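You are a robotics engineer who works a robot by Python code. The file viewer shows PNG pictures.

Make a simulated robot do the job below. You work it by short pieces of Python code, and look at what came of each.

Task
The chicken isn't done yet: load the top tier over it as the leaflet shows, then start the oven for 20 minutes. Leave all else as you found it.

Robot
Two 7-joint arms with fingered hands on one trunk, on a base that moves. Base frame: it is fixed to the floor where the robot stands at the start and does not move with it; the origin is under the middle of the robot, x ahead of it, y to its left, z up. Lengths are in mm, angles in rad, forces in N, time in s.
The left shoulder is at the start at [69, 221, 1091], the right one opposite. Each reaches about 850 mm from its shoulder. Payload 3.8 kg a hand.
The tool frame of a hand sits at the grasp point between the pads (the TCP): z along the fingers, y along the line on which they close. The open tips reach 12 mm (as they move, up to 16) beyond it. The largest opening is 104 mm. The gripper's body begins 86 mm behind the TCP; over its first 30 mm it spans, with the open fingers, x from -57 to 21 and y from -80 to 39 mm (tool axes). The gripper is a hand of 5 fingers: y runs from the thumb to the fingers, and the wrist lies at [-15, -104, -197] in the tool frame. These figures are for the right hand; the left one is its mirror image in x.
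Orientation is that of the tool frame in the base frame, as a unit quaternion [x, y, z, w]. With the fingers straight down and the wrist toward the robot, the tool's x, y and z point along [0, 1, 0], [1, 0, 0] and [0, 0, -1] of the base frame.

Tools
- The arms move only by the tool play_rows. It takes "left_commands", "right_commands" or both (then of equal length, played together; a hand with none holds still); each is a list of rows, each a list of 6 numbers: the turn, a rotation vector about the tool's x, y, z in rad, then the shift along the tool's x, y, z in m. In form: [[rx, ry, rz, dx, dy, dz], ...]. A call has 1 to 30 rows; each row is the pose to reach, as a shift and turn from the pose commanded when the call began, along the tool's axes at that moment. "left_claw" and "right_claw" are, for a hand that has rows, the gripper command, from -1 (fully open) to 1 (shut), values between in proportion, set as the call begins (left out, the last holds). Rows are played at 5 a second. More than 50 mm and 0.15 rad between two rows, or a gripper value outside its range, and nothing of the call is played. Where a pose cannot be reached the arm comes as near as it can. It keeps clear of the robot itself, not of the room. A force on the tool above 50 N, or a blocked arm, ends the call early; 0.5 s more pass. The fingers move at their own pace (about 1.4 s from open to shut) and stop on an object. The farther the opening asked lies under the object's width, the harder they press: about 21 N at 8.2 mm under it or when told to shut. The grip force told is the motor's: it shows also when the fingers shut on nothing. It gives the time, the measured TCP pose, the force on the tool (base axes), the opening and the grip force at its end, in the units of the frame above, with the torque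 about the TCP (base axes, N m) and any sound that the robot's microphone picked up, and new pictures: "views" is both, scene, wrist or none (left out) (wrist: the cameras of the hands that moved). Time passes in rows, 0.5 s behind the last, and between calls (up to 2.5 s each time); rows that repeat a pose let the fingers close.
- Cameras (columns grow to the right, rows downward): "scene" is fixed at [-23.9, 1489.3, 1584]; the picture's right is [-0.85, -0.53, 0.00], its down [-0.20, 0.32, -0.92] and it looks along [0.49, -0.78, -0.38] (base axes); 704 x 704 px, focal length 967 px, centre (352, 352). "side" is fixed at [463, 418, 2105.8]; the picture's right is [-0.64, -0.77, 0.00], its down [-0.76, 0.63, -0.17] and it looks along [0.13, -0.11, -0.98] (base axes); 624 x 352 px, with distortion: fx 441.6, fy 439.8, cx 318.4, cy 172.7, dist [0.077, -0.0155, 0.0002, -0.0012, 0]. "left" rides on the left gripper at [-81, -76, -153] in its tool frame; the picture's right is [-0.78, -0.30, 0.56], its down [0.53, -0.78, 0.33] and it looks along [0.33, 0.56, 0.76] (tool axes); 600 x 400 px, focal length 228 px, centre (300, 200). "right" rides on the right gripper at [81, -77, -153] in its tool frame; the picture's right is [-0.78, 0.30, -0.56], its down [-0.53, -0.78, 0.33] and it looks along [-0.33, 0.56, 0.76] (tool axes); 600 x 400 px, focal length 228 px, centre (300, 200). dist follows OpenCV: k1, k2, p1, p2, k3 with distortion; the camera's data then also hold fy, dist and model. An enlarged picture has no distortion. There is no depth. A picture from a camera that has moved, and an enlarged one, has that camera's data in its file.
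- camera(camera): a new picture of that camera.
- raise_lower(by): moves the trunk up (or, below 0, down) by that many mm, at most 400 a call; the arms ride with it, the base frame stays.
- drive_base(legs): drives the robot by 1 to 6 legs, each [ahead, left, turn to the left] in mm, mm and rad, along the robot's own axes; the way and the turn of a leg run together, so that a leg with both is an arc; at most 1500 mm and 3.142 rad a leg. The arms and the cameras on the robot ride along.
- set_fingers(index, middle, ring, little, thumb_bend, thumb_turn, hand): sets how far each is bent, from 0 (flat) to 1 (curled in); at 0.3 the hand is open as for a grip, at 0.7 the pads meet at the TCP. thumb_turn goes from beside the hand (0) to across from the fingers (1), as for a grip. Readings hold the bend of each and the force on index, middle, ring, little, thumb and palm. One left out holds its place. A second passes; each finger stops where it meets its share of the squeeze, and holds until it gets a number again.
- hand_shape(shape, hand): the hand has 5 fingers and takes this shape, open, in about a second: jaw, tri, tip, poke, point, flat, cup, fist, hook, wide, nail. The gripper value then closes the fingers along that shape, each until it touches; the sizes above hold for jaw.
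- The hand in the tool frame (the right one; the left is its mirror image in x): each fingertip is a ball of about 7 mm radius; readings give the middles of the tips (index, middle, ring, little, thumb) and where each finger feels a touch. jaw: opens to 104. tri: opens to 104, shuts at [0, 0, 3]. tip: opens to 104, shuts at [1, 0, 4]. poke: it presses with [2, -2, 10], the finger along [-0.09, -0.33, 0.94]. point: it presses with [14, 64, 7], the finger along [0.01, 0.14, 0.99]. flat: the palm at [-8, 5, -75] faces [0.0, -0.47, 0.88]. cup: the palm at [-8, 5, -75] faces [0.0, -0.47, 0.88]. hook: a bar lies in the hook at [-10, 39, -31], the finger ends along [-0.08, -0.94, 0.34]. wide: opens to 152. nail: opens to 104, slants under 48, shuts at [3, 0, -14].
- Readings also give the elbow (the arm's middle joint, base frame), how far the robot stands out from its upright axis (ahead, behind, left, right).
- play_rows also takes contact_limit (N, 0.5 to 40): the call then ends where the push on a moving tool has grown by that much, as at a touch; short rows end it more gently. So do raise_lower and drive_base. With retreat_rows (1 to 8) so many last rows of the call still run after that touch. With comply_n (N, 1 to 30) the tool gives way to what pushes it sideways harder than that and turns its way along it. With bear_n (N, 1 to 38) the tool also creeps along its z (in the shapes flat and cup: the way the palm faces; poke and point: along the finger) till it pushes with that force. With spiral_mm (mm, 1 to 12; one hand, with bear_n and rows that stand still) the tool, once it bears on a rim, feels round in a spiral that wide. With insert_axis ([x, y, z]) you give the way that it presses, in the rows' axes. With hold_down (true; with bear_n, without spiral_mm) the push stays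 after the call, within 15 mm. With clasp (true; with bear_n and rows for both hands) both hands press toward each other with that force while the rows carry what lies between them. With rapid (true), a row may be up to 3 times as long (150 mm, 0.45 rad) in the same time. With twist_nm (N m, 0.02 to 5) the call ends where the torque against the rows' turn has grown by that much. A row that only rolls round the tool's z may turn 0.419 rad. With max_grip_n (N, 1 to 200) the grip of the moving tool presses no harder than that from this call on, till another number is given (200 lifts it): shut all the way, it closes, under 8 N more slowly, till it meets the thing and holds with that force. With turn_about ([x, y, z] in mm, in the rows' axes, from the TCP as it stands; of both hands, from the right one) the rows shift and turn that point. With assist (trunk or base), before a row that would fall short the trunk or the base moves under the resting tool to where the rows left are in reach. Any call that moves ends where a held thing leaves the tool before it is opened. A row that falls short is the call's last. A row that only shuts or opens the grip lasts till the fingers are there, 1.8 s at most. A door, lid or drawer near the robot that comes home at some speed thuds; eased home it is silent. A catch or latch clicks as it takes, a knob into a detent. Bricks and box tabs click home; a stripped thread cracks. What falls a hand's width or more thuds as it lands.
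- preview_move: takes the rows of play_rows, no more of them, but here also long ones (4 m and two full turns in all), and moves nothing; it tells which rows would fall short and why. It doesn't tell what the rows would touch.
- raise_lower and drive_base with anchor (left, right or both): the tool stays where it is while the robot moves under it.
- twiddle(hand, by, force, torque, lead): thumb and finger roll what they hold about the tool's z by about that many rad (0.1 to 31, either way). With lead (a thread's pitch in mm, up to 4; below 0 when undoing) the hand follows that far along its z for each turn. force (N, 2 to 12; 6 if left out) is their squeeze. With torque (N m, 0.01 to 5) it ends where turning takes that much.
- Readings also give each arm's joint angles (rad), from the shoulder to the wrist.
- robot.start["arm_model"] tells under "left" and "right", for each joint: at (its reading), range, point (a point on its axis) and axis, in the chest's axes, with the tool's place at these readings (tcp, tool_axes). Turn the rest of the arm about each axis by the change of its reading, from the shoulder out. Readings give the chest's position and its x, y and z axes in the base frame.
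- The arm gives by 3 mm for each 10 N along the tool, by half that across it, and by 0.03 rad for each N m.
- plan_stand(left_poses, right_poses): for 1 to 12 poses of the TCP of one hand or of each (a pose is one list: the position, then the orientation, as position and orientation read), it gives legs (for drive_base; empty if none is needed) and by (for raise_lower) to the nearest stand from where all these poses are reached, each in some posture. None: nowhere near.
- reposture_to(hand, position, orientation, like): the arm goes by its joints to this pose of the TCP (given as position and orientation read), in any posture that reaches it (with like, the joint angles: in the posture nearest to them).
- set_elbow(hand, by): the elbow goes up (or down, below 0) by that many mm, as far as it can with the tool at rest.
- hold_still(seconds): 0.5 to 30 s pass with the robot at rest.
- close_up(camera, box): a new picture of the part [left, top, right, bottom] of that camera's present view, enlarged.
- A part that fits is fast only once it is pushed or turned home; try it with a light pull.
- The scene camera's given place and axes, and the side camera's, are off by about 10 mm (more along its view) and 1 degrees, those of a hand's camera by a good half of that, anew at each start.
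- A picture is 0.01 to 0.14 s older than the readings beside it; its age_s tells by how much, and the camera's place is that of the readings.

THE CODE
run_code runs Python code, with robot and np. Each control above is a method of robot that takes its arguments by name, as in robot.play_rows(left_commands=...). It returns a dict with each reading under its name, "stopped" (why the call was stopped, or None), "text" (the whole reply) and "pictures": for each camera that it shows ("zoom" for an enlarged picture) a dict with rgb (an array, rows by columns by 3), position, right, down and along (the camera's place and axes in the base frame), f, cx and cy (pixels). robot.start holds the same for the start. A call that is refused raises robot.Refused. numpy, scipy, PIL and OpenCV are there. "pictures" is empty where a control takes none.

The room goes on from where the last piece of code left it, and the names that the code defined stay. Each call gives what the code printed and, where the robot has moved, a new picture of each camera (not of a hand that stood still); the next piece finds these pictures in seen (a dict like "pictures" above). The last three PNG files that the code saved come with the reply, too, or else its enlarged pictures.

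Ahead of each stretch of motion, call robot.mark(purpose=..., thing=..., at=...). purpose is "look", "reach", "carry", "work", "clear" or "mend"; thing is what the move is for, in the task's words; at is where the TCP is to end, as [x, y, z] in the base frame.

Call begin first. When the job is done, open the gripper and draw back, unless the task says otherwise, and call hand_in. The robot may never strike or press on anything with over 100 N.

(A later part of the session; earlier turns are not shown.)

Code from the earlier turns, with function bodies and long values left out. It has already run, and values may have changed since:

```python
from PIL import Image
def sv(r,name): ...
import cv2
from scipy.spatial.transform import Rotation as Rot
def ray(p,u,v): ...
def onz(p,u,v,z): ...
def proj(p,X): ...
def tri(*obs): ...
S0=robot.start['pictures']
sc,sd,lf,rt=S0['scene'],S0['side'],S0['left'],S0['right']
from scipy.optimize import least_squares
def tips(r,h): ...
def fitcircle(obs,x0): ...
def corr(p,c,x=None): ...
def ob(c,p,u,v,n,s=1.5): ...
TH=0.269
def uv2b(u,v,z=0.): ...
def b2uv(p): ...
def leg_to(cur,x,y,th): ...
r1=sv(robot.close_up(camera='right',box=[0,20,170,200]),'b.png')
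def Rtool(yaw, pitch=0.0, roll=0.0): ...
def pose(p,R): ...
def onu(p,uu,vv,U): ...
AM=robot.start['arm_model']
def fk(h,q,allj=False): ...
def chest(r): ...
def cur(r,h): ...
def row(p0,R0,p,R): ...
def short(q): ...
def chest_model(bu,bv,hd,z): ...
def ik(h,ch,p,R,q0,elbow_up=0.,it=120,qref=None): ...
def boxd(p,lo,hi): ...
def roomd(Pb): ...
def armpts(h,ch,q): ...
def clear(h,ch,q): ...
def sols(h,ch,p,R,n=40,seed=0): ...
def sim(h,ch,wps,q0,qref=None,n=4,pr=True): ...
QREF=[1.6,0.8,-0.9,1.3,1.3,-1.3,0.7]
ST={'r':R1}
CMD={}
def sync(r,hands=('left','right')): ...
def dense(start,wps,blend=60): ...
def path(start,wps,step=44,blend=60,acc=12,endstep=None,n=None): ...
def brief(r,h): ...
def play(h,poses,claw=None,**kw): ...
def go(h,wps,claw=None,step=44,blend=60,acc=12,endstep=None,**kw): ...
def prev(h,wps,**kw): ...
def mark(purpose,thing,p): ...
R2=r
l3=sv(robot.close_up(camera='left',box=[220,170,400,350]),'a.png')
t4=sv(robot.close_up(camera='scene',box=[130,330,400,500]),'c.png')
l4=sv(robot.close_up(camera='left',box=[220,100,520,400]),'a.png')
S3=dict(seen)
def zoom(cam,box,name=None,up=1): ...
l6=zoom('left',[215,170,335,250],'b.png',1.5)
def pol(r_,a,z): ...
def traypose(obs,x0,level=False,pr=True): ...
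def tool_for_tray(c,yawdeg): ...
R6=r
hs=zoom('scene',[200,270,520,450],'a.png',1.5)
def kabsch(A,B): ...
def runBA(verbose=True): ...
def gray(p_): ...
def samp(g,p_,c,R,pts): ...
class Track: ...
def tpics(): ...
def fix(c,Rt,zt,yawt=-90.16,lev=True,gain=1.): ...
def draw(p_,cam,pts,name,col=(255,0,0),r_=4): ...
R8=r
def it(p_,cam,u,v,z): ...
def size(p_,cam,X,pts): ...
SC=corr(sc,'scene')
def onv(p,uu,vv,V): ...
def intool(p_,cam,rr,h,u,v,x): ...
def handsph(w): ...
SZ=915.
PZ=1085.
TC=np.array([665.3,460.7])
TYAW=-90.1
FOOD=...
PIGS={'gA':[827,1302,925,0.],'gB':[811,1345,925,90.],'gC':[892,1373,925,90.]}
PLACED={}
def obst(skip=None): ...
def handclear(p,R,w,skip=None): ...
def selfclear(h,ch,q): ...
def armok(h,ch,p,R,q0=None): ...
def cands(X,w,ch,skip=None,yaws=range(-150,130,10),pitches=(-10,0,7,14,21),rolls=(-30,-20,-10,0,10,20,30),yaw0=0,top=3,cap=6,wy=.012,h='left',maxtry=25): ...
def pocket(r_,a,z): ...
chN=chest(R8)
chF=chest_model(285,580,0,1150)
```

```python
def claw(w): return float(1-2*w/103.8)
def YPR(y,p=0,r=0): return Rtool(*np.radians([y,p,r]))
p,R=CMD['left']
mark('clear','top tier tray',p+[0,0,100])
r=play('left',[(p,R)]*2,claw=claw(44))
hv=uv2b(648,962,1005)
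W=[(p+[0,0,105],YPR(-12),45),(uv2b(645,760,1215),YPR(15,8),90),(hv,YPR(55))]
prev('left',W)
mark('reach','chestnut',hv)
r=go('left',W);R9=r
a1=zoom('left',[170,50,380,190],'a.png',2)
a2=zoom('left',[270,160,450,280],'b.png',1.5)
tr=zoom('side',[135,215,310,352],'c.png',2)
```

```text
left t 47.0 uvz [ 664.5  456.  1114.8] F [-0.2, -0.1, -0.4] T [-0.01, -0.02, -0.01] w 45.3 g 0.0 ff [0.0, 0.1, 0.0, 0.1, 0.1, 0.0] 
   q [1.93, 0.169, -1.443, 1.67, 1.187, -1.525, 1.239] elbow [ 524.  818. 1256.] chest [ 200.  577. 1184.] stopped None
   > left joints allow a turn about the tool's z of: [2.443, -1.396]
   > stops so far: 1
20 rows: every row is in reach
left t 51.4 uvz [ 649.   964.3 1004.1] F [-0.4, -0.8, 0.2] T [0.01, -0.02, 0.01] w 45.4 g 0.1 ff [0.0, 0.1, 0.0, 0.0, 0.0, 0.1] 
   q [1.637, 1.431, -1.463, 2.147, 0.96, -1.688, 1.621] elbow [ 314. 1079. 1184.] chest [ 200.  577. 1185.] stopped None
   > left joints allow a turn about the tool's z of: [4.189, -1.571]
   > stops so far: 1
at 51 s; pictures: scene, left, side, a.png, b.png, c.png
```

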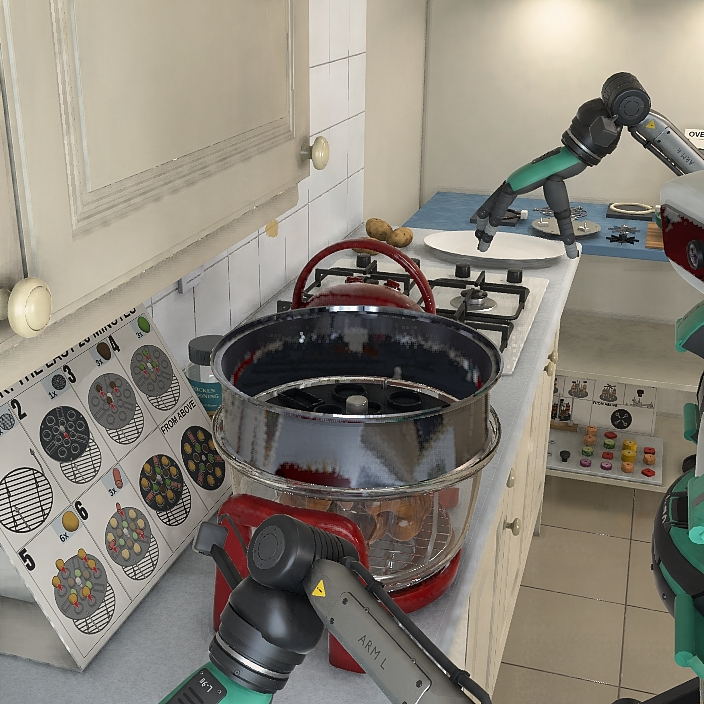

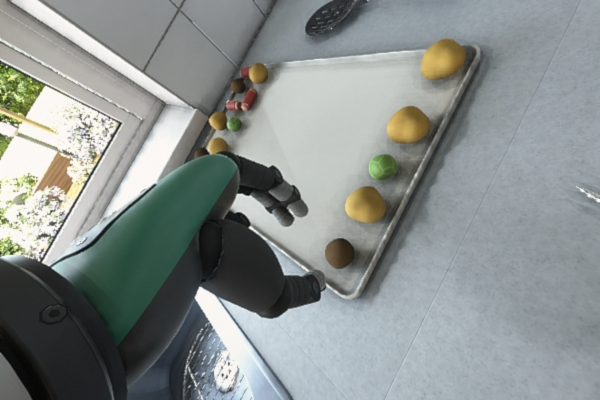

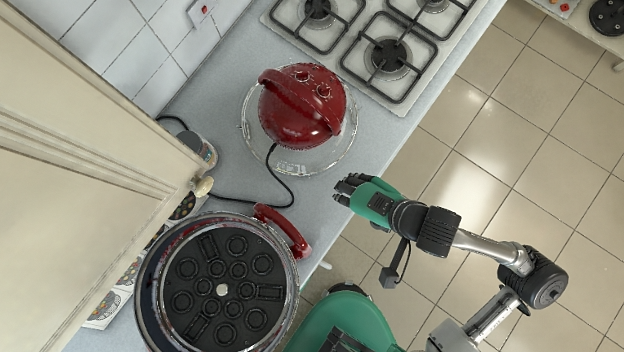

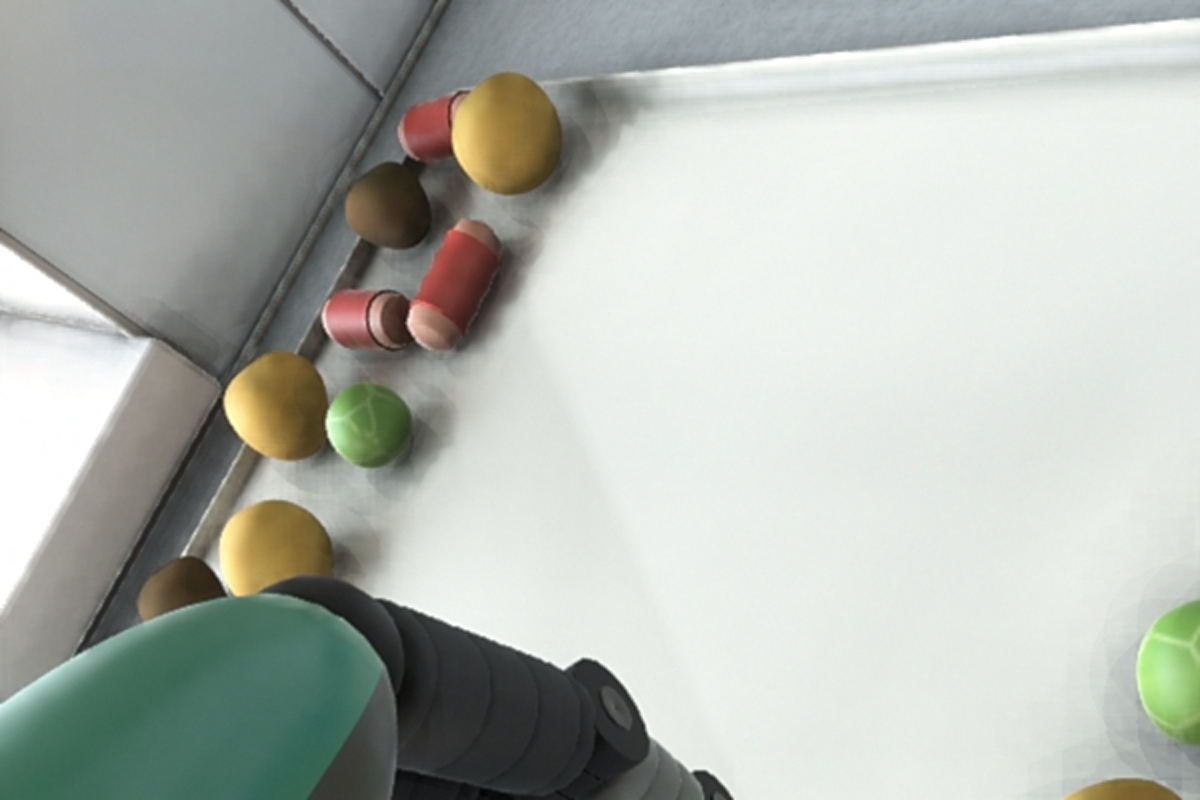

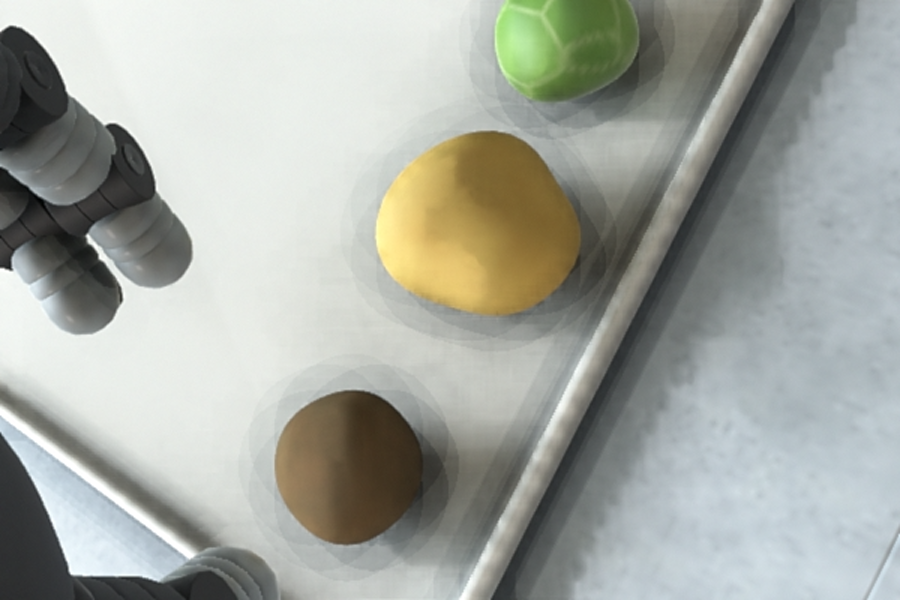

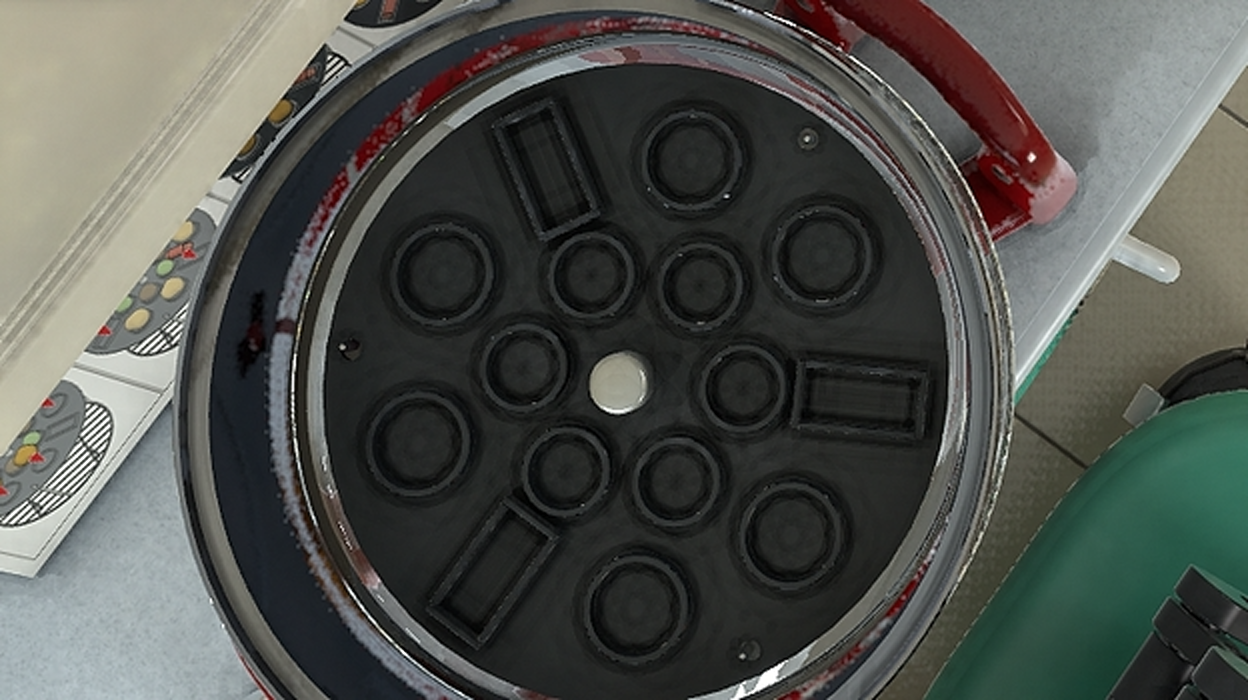

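```python
def cmask(rgb,kind):
    a=cv2.GaussianBlur(rgb,(0,0),1.2).astype(float)+1;R_,G_,B_=a[...,0],a[...,1],a[...,2]
    if kind=='c': return (R_/B_>1.28)&(R_/G_>1.1)&(R_/G_<1.62)&(R_<175)&(G_/B_>1.1)
    if kind=='p': return (R_/B_>1.45)&(G_/B_>1.28)&(R_>G_)&(R_/G_<1.55)
    if kind=='s': return (G_/B_>1.22)&(G_/R_>1.04)
    if kind=='g': return (R_/G_>1.17)&(G_/B_<1.28)
def blob(p_,cam,X,kind,dbg=None):
    q=corr(p_,cam);Xb=uv2b(*X[:3]);uv=proj(q,Xb);m=cmask(p_['rgb'],kind).astype(np.uint8)
    H,W_=m.shape;yy,xx=np.mgrid[:H,:W_];D=np.stack([(xx-q['cx'])/q['f'],(yy-q['cy'])/q['f'],np.ones((H,W_))],-1);D/=np.linalg.norm(D,axis=2,keepdims=True)
    M=np.array([q['right'],q['down'],q['along']]);dv=M@(Xb-q['position']);dist=np.linalg.norm(dv)
    m&=(np.linalg.norm(np.cross(D,dv/dist),axis=2)*dist<X[3]+11).astype(np.uint8)
    m=cv2.morphologyEx(cv2.morphologyEx(m,cv2.MORPH_OPEN,np.ones((5,5))),cv2.MORPH_CLOSE,np.ones((9,9)))
    n,lab,st,cen=cv2.connectedComponentsWithStats(m)
    if n<2: return None
    k=1+np.argmax(st[1:,4]);cs=max(cv2.findContours((lab==k).astype(np.uint8),cv2.RETR_EXTERNAL,cv2.CHAIN_APPROX_NONE)[0],key=len)[:,0]
    if dbg is not None: cv2.polylines(dbg,[cs],True,(255,0,255),1)
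    B=D[cs[:,1],cs[:,0]]
    def res(x):
        a=np.array([x[0],x[1],1]);a/=np.linalg.norm(a);return (np.linalg.norm(np.cross(B,a),axis=1)-x[2])*dist
    s=least_squares(res,[dv[0]/dv[2],dv[1]/dv[2],X[3]/dist],loss='soft_l1',f_scale=1.5);a=np.array([s.x[0],s.x[1],1]);a/=np.linalg.norm(a)
    return q['position'],M.T@a,s.x[2],float(np.std(s.fun))
def locate(p_,cam,X,kind,z=None,dbg=None):
    b=blob(p_,cam,X,kind,dbg)
    if b is None: return None
    o,d,sn,e=b;z=X[2] if z is None else z;t=(z-o[2])/d[2];return np.array([*b2uv(o+d*t),sn*t,e])
a3=zoom('left',[300,20,510,290],None,2)
dbg=a3['rgb'].copy()
for k in('c1','p3','s1','p2','p1'):
    b1=blob(a3,'left',FOOD[k],k[0],dbg);b2=blob(l4,'left',FOOD[k],k[0]);b3=blob(l3,'left',FOOD[k],k[0]);b4=blob(r1,'right',FOOD[k],k[0])
    A=np.zeros((3,3));bb=np.zeros(3)
    for b in(b1,b2,b3,b4):
        if b is None: continue
        M=(np.eye(3)-np.outer(b[1],b[1]))/np.linalg.norm(b[0]-uv2b(*FOOD[k][:3]))**2;A+=M;bb+=M@b[0]
    X=np.linalg.solve(A,bb);print(k,b2uv(X).round(1),[round(b[2]*np.linalg.norm(X-b[0]),1) for b in(b1,b2,b3,b4) if b],locate(a3,'left',FOOD[k],k[0]))
Image.fromarray(dbg).save('a.png')
dbg=a1['rgb'].copy()
for k in('c3','s3','p4','p5','p6'): print(k,locate(a1,'left',FOOD[k],k[0],dbg=dbg))
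Image.fromarray(dbg).save('b.png')
print('c3',b2uv(tri((corr(a1,'left'),388,204),(corr(l6,'left'),255,270))[0]))
tc,tRr=traypose([(corr(tr,'side'),dict(hole1=(808,139),hole3=(350,349),hole2=(751,651),o1=(691,160),o2=(820,255),o3=(790,535),o4=(636,608),o5=(418,443),o6=(441,272),ia=(591,274),ib=(700,286),ic=(743,387),id=(676,481),ie=(566,470),i_f=(523,367)))],list(uv2b(665,460,1085))+[0,0,TH-1.57],level=True)
T8=corr(tr,'side')
for pts in ([(490,118),(556,96),(601,213),(541,243)],[(797,357),(930,367),(922,441),(790,426)],[(510,498),(560,538),(482,648),(427,607)]):
    Q=b2uv(np.array([onz(T8,*uv,1092) for uv in pts]));c_=Q.mean(0)[:2]-TC;print(Q.mean(0),np.hypot(*c_),np.degrees(np.arctan2(c_[1],c_[0])))
```

```text
c1 [652.3 966.3 932.7] [np.float64(14.4), np.float64(14.9), np.float64(13.8), np.float64(13.8)] [653.221 966.872 932.     14.486   0.381]
p3 [708.8 962.8 936.7] [np.float64(18.8), np.float64(19.2), np.float64(18.4), np.float64(18.2)] [709.668 963.499 936.     18.88    0.861]
s1 [754.8 967.7 931.3] [np.float64(14.1), np.float64(14.7), np.float64(14.3), np.float64(13.9)] [756.051 968.542 930.     14.219   0.625]
p2 [803.  960.8 937.1] [np.float64(18.9), np.float64(19.1), np.float64(18.6), np.float64(18.2)] [804.149 961.806 936.     18.992   0.904]
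p1 [883.2 959.8 936.8] [np.float64(18.9), np.float64(18.9), np.float64(18.6), np.float64(18.1)] [884.32  960.813 936.     18.965   0.946]
c3 [ 854.419 1363.228  931.      15.006    1.078]
s3 [ 766.932 1295.95   930.      14.095    0.488]
p4 [ 712.627 1301.575  935.      16.831    2.471]
p5 [ 764.088 1353.485  935.      18.721    1.232]
p6 [ 881.078 1300.561  935.      18.93     0.669]
c3 [ 854.53  1362.359  932.118]
tray [ 665.5  461.9 1082.9] tilt(uv) [ 0. -0.] yaw -89.71 res [-1.1  0.4  2.6 -0.2 -2.1 -2.3 -0.2 -1.6  2.2 -0.2  0.9  0.4 -0.3  1.1 -0.8  0.3 -0.1  1.3 -0.5  0.  -0.  -1.7  0.4  0.6  0.2  0.9 -0.9  1.2 -0.2 -0.3  0.
 -0. ]
[ 751.712  411.998 1092.   ] 99.19115386031814 -29.406050870044933
[ 579.436  410.883 1092.   ] 99.26903795481721 -149.878390922286
[ 663.794  561.006 1092.   ] 100.31763177379534 90.86015380660766
at 51 s; pictures: a.png, b.png
```

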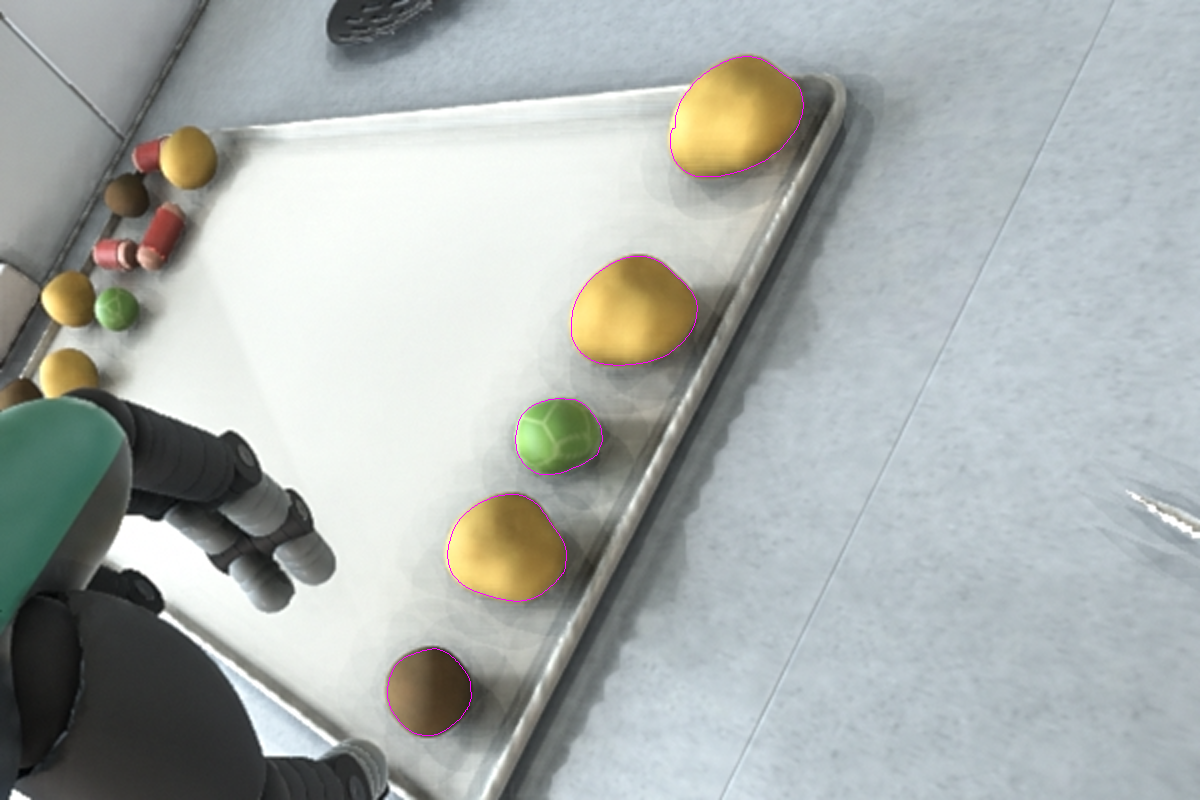

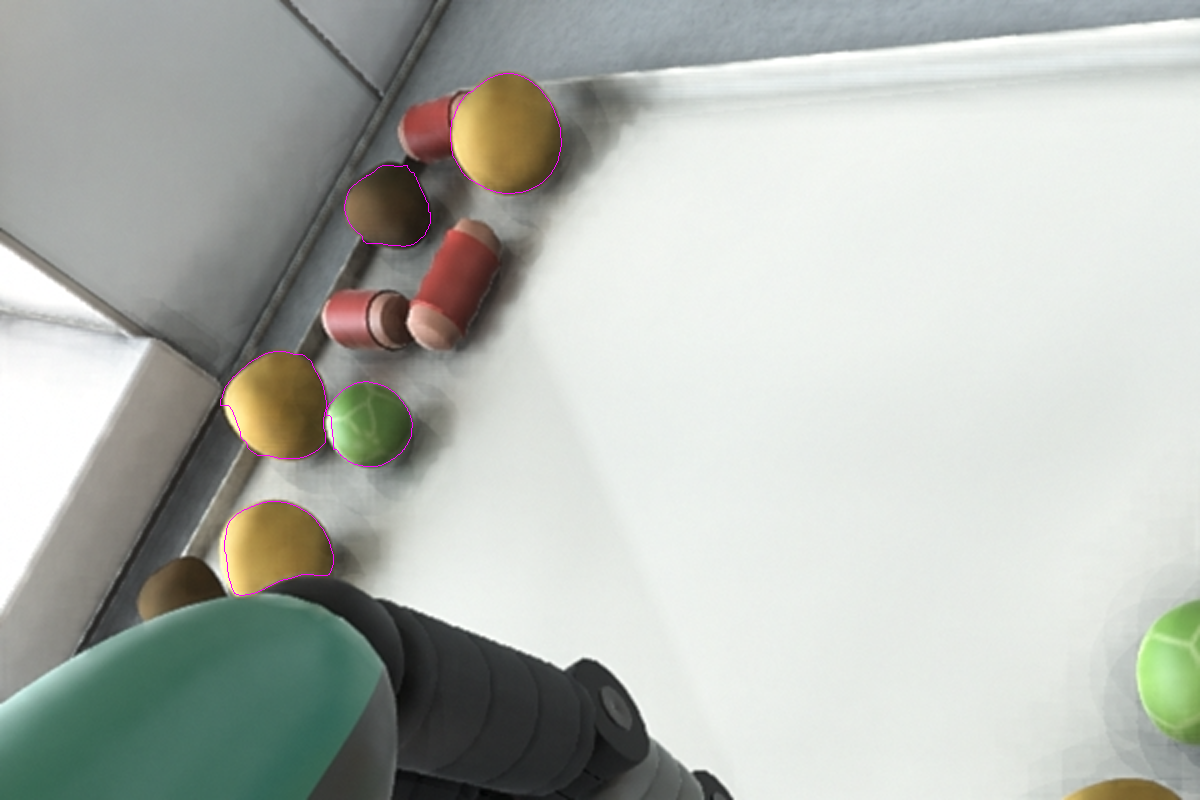

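```python
TC=np.array([665.2,461.3]);TYAW=-89.7
FOOD.update({'c1':[652.3,966.3,932.5,14.5],'s1':[754.8,967.7,931.3,14.2],'p1':[883.2,959.8,937,19],'p2':[803,960.8,937,19],'p3':[708.8,962.8,937,19],'c3':[854.5,1362.4,932.3,14.7],'s3':[765.6,1294,931.3,14.2],'p5':[762,1352,937,19],'p6':[879,1299,937,19],'p4':[707,1305,937,19],'c2':[680,1353,932.5,14.5],'s2':[651,1302,931.3,14.2]})
def tcp_for(X,R,dz=0.): return uv2b(X[0],X[1],X[2]+dz)-R@np.array([0,0,3.5])
GR=YPR(46);gp=tcp_for(FOOD['c1'],GR,0.5);print(handclear(gp,GR,42,'c1'))
p,R=cur(R9,'left');print(b2uv(CMD['left'][0]-p))
mark('reach','chestnut',gp)
r=go('left',[(gp+[0,0,30],GR,20),(gp,GR)],claw=claw(42),step=25,acc=8)
p,R=cur(r,'left');print('err',R.T@(gp-p),r['left_fingertips'])
z1=zoom('left',[240,190,390,290],'a.png',1.5)
print(locate(z1,'left',FOOD['c1'],'c'))
```

```text
{'items': np.float64(8.152843664542608), 'floor': np.float64(12.200000000000045), 'rim': np.float64(6.022415387243967), 'wall': np.float64(410.49099655617704), 'cab': np.float64(211.1301754395651)}
[-1.018 -2.291  0.9  ]
left t 53.2 uvz [652.6 968.  935.5] F [-0.9, -0.8, -0.4] T [-0.02, 0.0, 0.05] w 43.2 g 0.0 ff [0.0, 0.1, 0.1, 0.0, 0.1, 0.0] 
   q [1.503, 1.471, -1.536, 2.145, 0.834, -1.442, 1.567] elbow [ 300. 1085. 1171.] chest [ 200.  577. 1185.] stopped None
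   > left joints allow a turn about the tool's z of: [4.189, -1.745]
   > stops so far: 1
err [-0.911 -1.43  -1.001] [[-7.7, 28.0, 4.5], [8.7, 27.3, 4.1], [25.3, -7.0, -55.2], [35.8, -8.5, -63.3], [-0.6, -29.3, 3.2]]
[653.158 968.159 932.5    14.95    0.532]
at 53 s; pictures: scene, left, side, a.png
```

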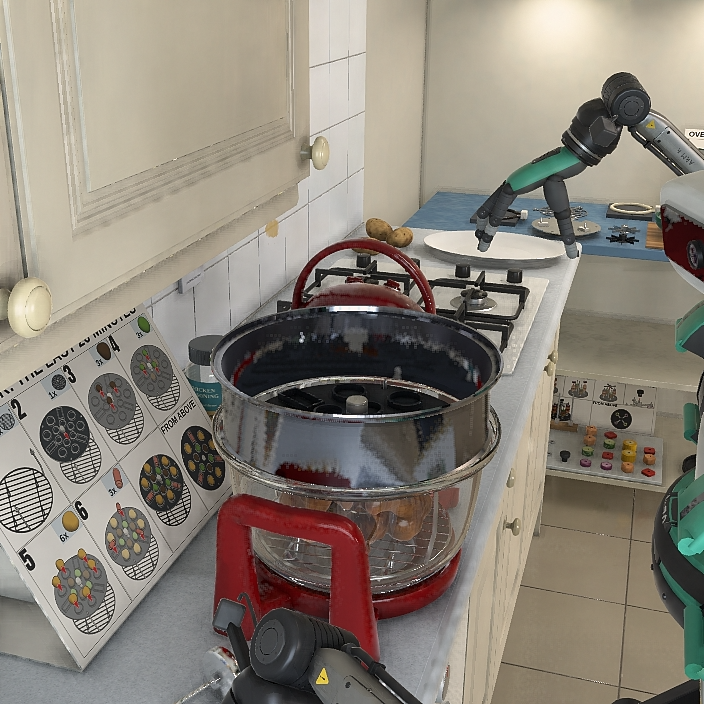

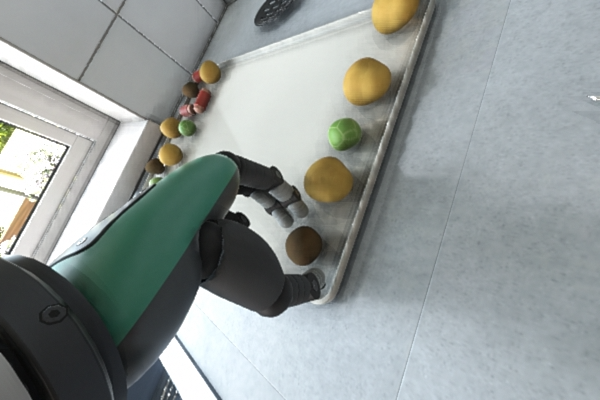

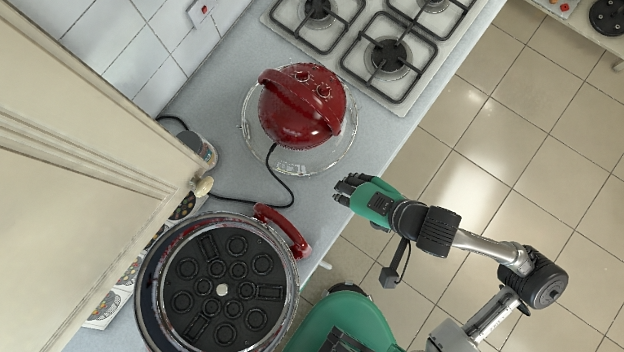

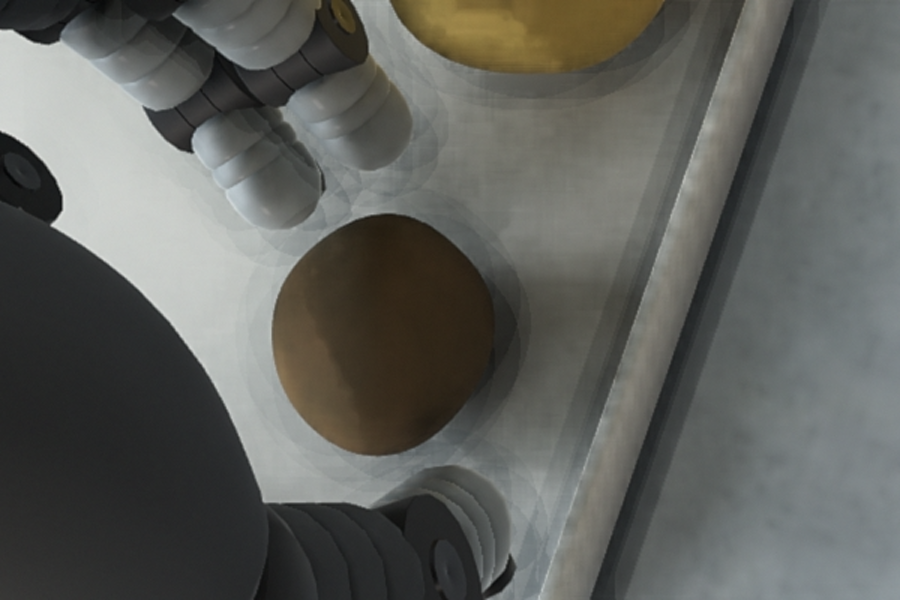

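```python
def grip(n=8,rows=4):
    r=play('left',[CMD['left']]*rows,claw=1.0,max_grip_n=n);print(r['left_fingertips'][:2],r['left_fingertips'][4]);return r
r=grip();R10=r
z1=zoom('left',[240,190,390,290],'a.png',1.5)
del FOOD['c1']
C=cands(pocket(48.7,240,18),38,chest(r),yaw0=-20,top=5,cap=5)
```

```text
left t 55.3 uvz [652.4 968.  935.6] F [1.4, -0.4, 0.3] T [-0.04, 0.0, 0.0] w 25.2 g 6.6 ff [2.1, 2.9, 0.0, 0.0, 5.1, 0.0] 
   q [1.503, 1.473, -1.536, 2.147, 0.834, -1.442, 1.567] elbow [ 303. 1085. 1174.] chest [ 200.  577. 1185.] stopped None
   > left joints allow a turn about the tool's z of: [4.189, -1.745]
   > stops so far: 1
[[-8.7, 15.8, 3.9], [9.2, 18.1, 2.8]] [0.5, -22.6, 3.1]
  ypr (-80, 0, 0) score 4.3 {'items': 5, 'wall': 39, 'floor': 6, 'cab': 110} reach 448 [ 1.5  0.3 -1.1  1.7  1.5 -1.4 -0. ] (0.61, 157, array([ 524.,  870., 1157.]))
  ypr (-90, 0, 0) score 4.2 {'items': 9, 'wall': 43, 'floor': 6, 'cab': 92} reach 464 [ 1.5  0.3 -1.   1.7  1.6 -1.4 -0.3] (0.56, 168, array([ 526.,  859., 1150.]))
  ypr (-100, 0, 0) score 4.0 {'items': 11, 'wall': 46, 'floor': 6, 'cab': 74} reach 482 [ 1.5  0.3 -1.   1.6  1.7 -1.5 -0.5] (0.49, 163, array([ 528.,  844., 1145.]))
  ypr (-110, 0, 0) score 3.9 {'items': 12, 'wall': 46, 'floor': 6, 'cab': 57} reach 499 [ 1.5  0.2 -1.   1.5  1.7 -1.6 -0.6] (0.4, 155, array([ 530.,  828., 1143.]))
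  ypr (-120, 0, 0) score 3.8 {'items': 15, 'wall': 47, 'floor': 6, 'cab': 42} reach 517 [ 1.5  0.1 -0.9  1.4  1.8 -1.7 -0.8] (0.3, 148, array([ 532.,  810., 1144.]))
at 55 s; pictures: scene, left, side, a.png
```

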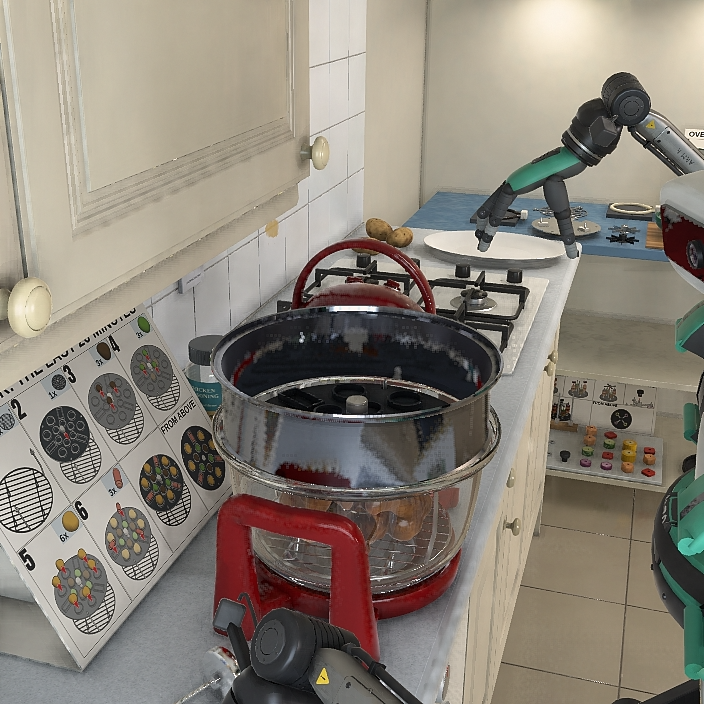

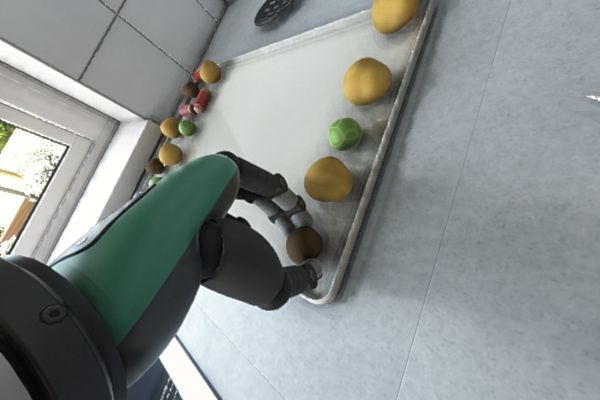

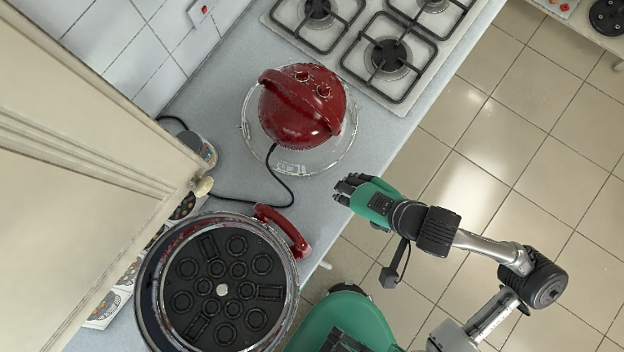

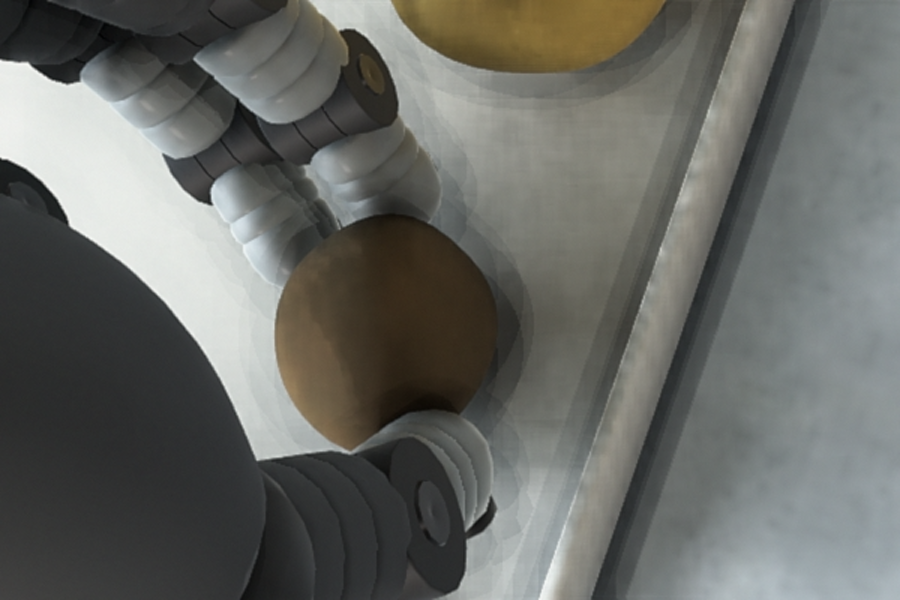

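```python
def inhand(r):
    T=np.array(r['left_fingertips'])[[0,1,4]];a,b=T[0]-T[2],T[1]-T[2];n=np.cross(a,b)
    return T[2]+(np.cross(n,a)*(b@b)+np.cross(b,n)*(a@a))/(2*n@n)
def mix(Ra,Rb,t): return Ra@Rot.from_rotvec(Rot.from_matrix(Ra.T@Rb).as_rotvec()*t).as_matrix()
def yprof(R):
    a=Rot.from_matrix(Rtool(0).T@R).as_euler('ZXY');return np.degrees([-a[0],-a[1],a[2]])
def ymix(Ra,Rb,t,dp=0): a=yprof(Ra)*(1-t)+yprof(Rb)*t;return YPR(a[0],a[1]+dp,a[2])
def checkpath(h,wps,w,held=0,skip=None,**kw):
    ps=path(CMD[h],wps,**kw);ch=chest(ST['r']);q=np.array(ST['r'][h+'_joint angles']);m={}
    for i,(p,R) in enumerate(ps):
        H=handsph(w)*([-1,1,1,1] if h=='right' else 1)
        if held: H=np.vstack([H,[0,0,3.5,held]])
        X=p+H[:,:3]@R.T;d={k:(v-H[:,3]).min() for k,v in roomd(X).items()}
        Xu=b2uv(X);O=obst(skip);d['items']=(np.linalg.norm(Xu[:,None]-O[None,:,:3],axis=2)-H[:,3,None]-O[None,:,3]).min()
        d['handleL']=(boxd(Xu,[570,620,900],[760,730,1075])-H[:,3]).min()
        q,e,a=ik(h,ch,p,R,q,it=20);d['self']=selfclear(h,ch,q);c=clear(h,ch,q)[0];d['armcab']=min(c['cab'],c['knobs']);d['ik']=-e-100*a
        for k,v in d.items():
            if k not in m or v<m[k][0]: m[k]=(round(float(v)),i)
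    print(m);prev(h,wps,**kw)
def carry_wps(pe,Re,gz=1228,lift=70,gate=(645,730),pull=(0,0)):
    p,R=CMD['left'];top=pe.copy();top[2]=gz-8
    return [(p+[0,0,lift]+uv2b(*pull),R,45),(uv2b(*gate,gz),ymix(R,Re,.62,8),90),(top,ymix(R,Re,.97),55),(pe+[0,0,45],Re,20),(pe,Re)]
print(yprof(YPR(-85,10,20)))
ih=inhand(r);print(ih)
Re=YPR(-85);X=pocket(48.7,240,18);pe=uv2b(*X)-Re@ih
W=carry_wps(pe+[0,0,10],Re);checkpath('left',W,29,14.5)
```

```text
[-85.  10.  20.]
[ 2.64  -1.777  3.09 ]
{'counter': (23, 0), 'cab': (91, 13), 'knobs': (131, 11), 'ring': (28, 16), 'items': (10, 0), 'handleL': (95, 10), 'self': (123, 15), 'armcab': (87, 13), 'ik': (0, 24)}
25 rows: every row is in reach
at 55 s; pictures: scene, side
```

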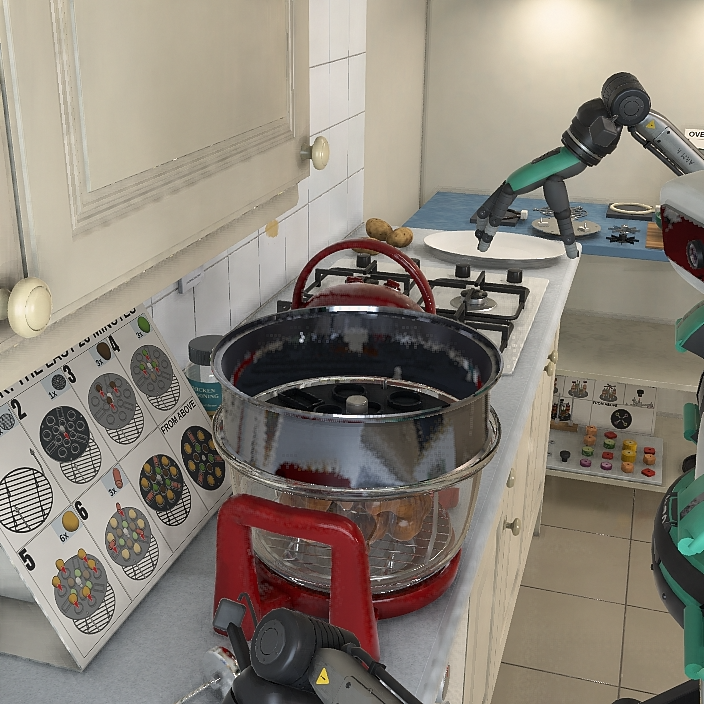

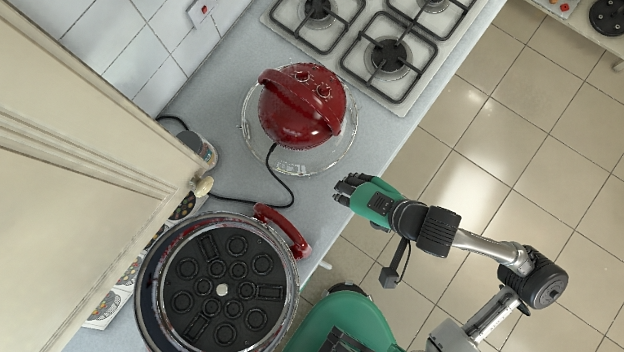

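```python
def seen_inhand(r,kind,rad,name=None):
    z_=zoom('left',[240,190,390,290],name,1.5);p,R=cur(r,'left');X=list(b2uv(p+R@np.array([0,-1,3.3])))+[rad]
    b=blob(z_,'left',X,kind)
    if b is None: return None,z_
    o,d=R.T@(b[0]-p),R.T@b[1];t=(3.3-o[2])/d[2];return np.append(o+d*t,b[2]*t),z_
ih,_=seen_inhand(r,'c',14.5);print(ih)
pe=uv2b(*X)-Re@ih[:3]
mark('carry','chestnut',pe)
r=go('left',carry_wps(pe+[0,0,10],Re));R11=r
ih,z_=seen_inhand(r,'c',14.5);print(ih,r['left_fingertips'])
p,R=cur(r,'left');print(b2uv(p+R@ih[:3]),X)
def overlay(p_,cam,name):
    im=p_['rgb'].copy();q=corr(p_,cam)
    for rr_,as_,rad in((48.7,range(0,360,60),19),(97.2,(22,98,142,218,262,338),22.5)):
        for a in as_:
            c_=pocket(rr_,a,7.5);pts=np.array([uv2b(*(c_+pol(rad,t,0))) for t in range(0,360,15)])
            if ((pts-q['position'])@q['along']).min()>30:
                for u,v in proj(q,pts): cv2.circle(im,(int(u),int(v)),1,(255,60,60),-1)
    Image.fromarray(im).save(name)
overlay(zoom('left',[220,140,460,300],None,2),'left','a.png')
```

```text
[-0.673  1.135  3.3   14.573]
left t 60.7 uvz [ 623.8  488.  1115.6] F [0.6, -0.3, -0.4] T [0.0, 0.01, 0.02] w 22.6 g 8.5 ff [2.4, 4.0, 0.0, 0.0, 6.6, 0.0] 
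   q [1.777, 0.407, -1.304, 1.667, 1.819, -1.234, -0.185] elbow [ 519.  883. 1216.] chest [ 199.  577. 1183.] stopped None
   > left joints allow a turn about the tool's z of: [1.571, -3.142]
   > stops so far: 1
[ 0.007  0.457  3.3   14.822] [[-8.2, 15.8, 3.7], [9.6, 18.5, 3.4], [25.4, -4.8, -64.7], [36.6, -5.1, -70.3], [-1.3, -20.8, 3.1]]
[ 623.839  487.506 1112.299] [ 622.898  485.429 1103.   ]
at 61 s; pictures: scene, left, side, a.png
```

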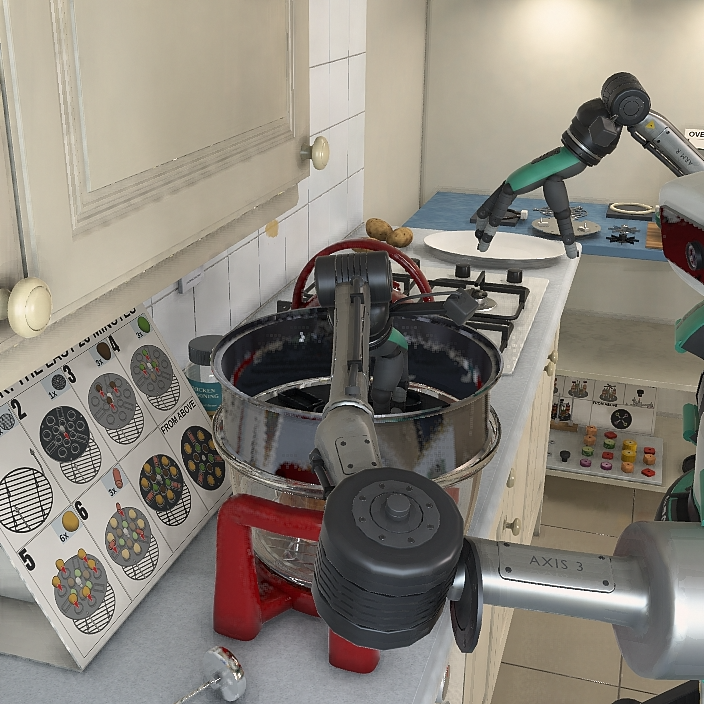

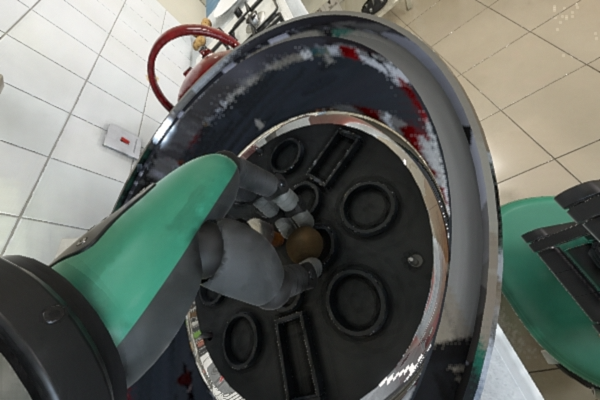

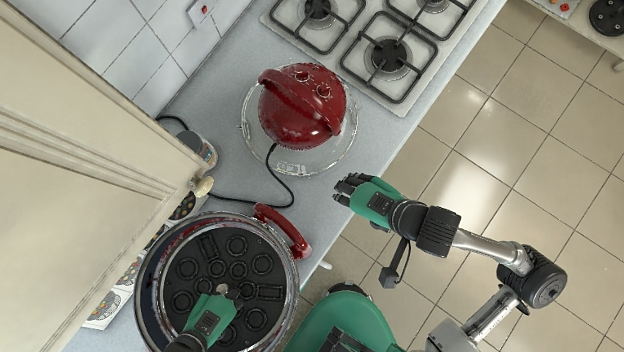

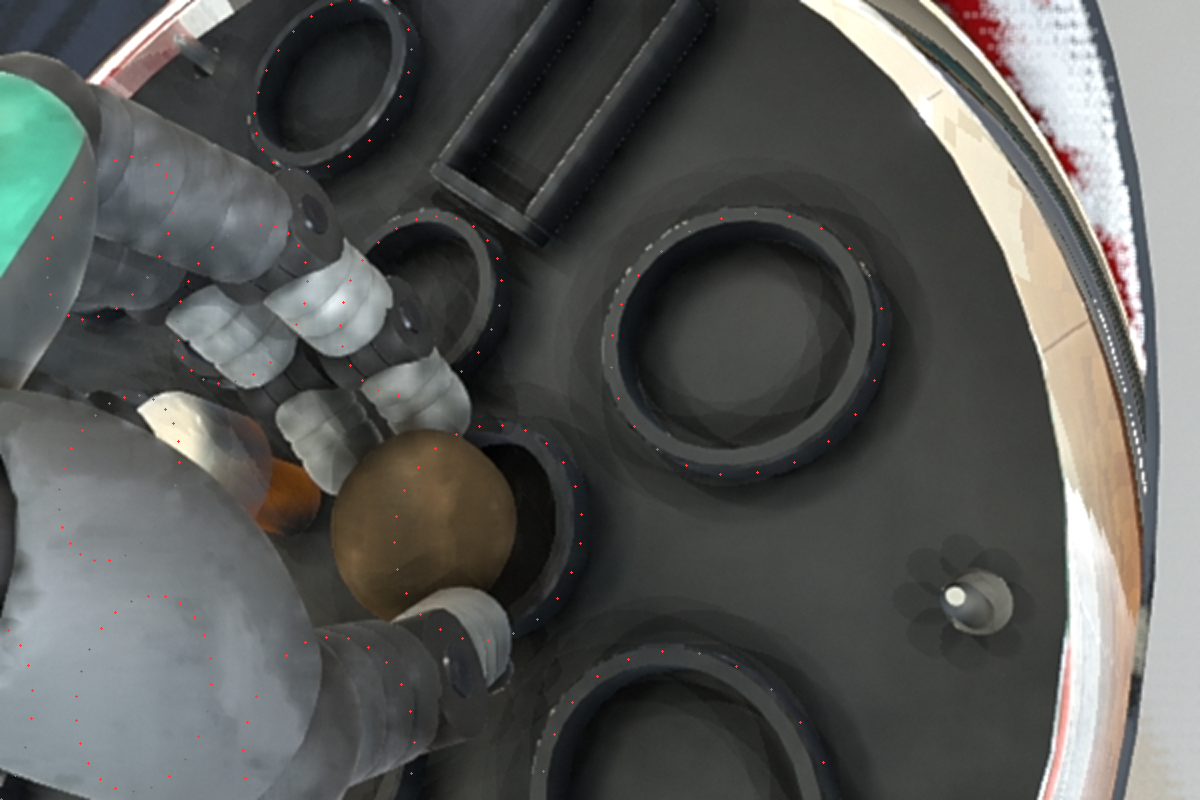

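```python
m1=zoom('left',[470,160,600,390],'a.png',2)
m2=zoom('side',[280,270,426,352],'b.png',1.5)
p,R=cur(R11,'left');pc_,Rc=CMD['left']
pt=pc_+(uv2b(*X)-(p+R@ih[:3]))
mark('carry','chestnut',pt)
r=go('left',[(pt,Rc)],step=6,acc=3)
mark('clear','chestnut',pt)
r=play('left',[CMD['left']]*1,claw=claw(37))
z_=zoom('left',[220,170,400,290],'c.png',1.5)
PLACED['c1']=[*X[:2],PZ+16,14.5]
```

```text
left t 61.6 uvz [ 623.4  486.1 1107.8] F [0.0, -0.9, 3.3] T [0.0, -0.02, -0.01] w 23.3 g 7.5 ff [3.6, 5.3, 0.1, 0.1, 7.4, 0.0] 
   q [1.763, 0.41, -1.309, 1.679, 1.805, -1.22, -0.183] elbow [ 519.  885. 1212.] chest [ 199.  577. 1183.] stopped None
   > left joints allow a turn about the tool's z of: [1.571, -3.142]
   > stops so far: 1
left t 63.1 uvz [ 623.5  486.  1107.2] F [0.3, 0.6, 0.0] T [0.0, 0.01, 0.0] w 37.4 g 0.0 ff [0.0, 0.1, 0.0, 0.0, 0.0, 0.1] 
   q [1.761, 0.41, -1.311, 1.679, 1.805, -1.22, -0.183] elbow [ 516.  886. 1210.] chest [ 199.  577. 1183.] stopped None
   > left joints allow a turn about the tool's z of: [1.571, -3.142]
   > stops so far: 1
at 63 s; pictures: scene, left, side, a.png, b.png, c.png
```

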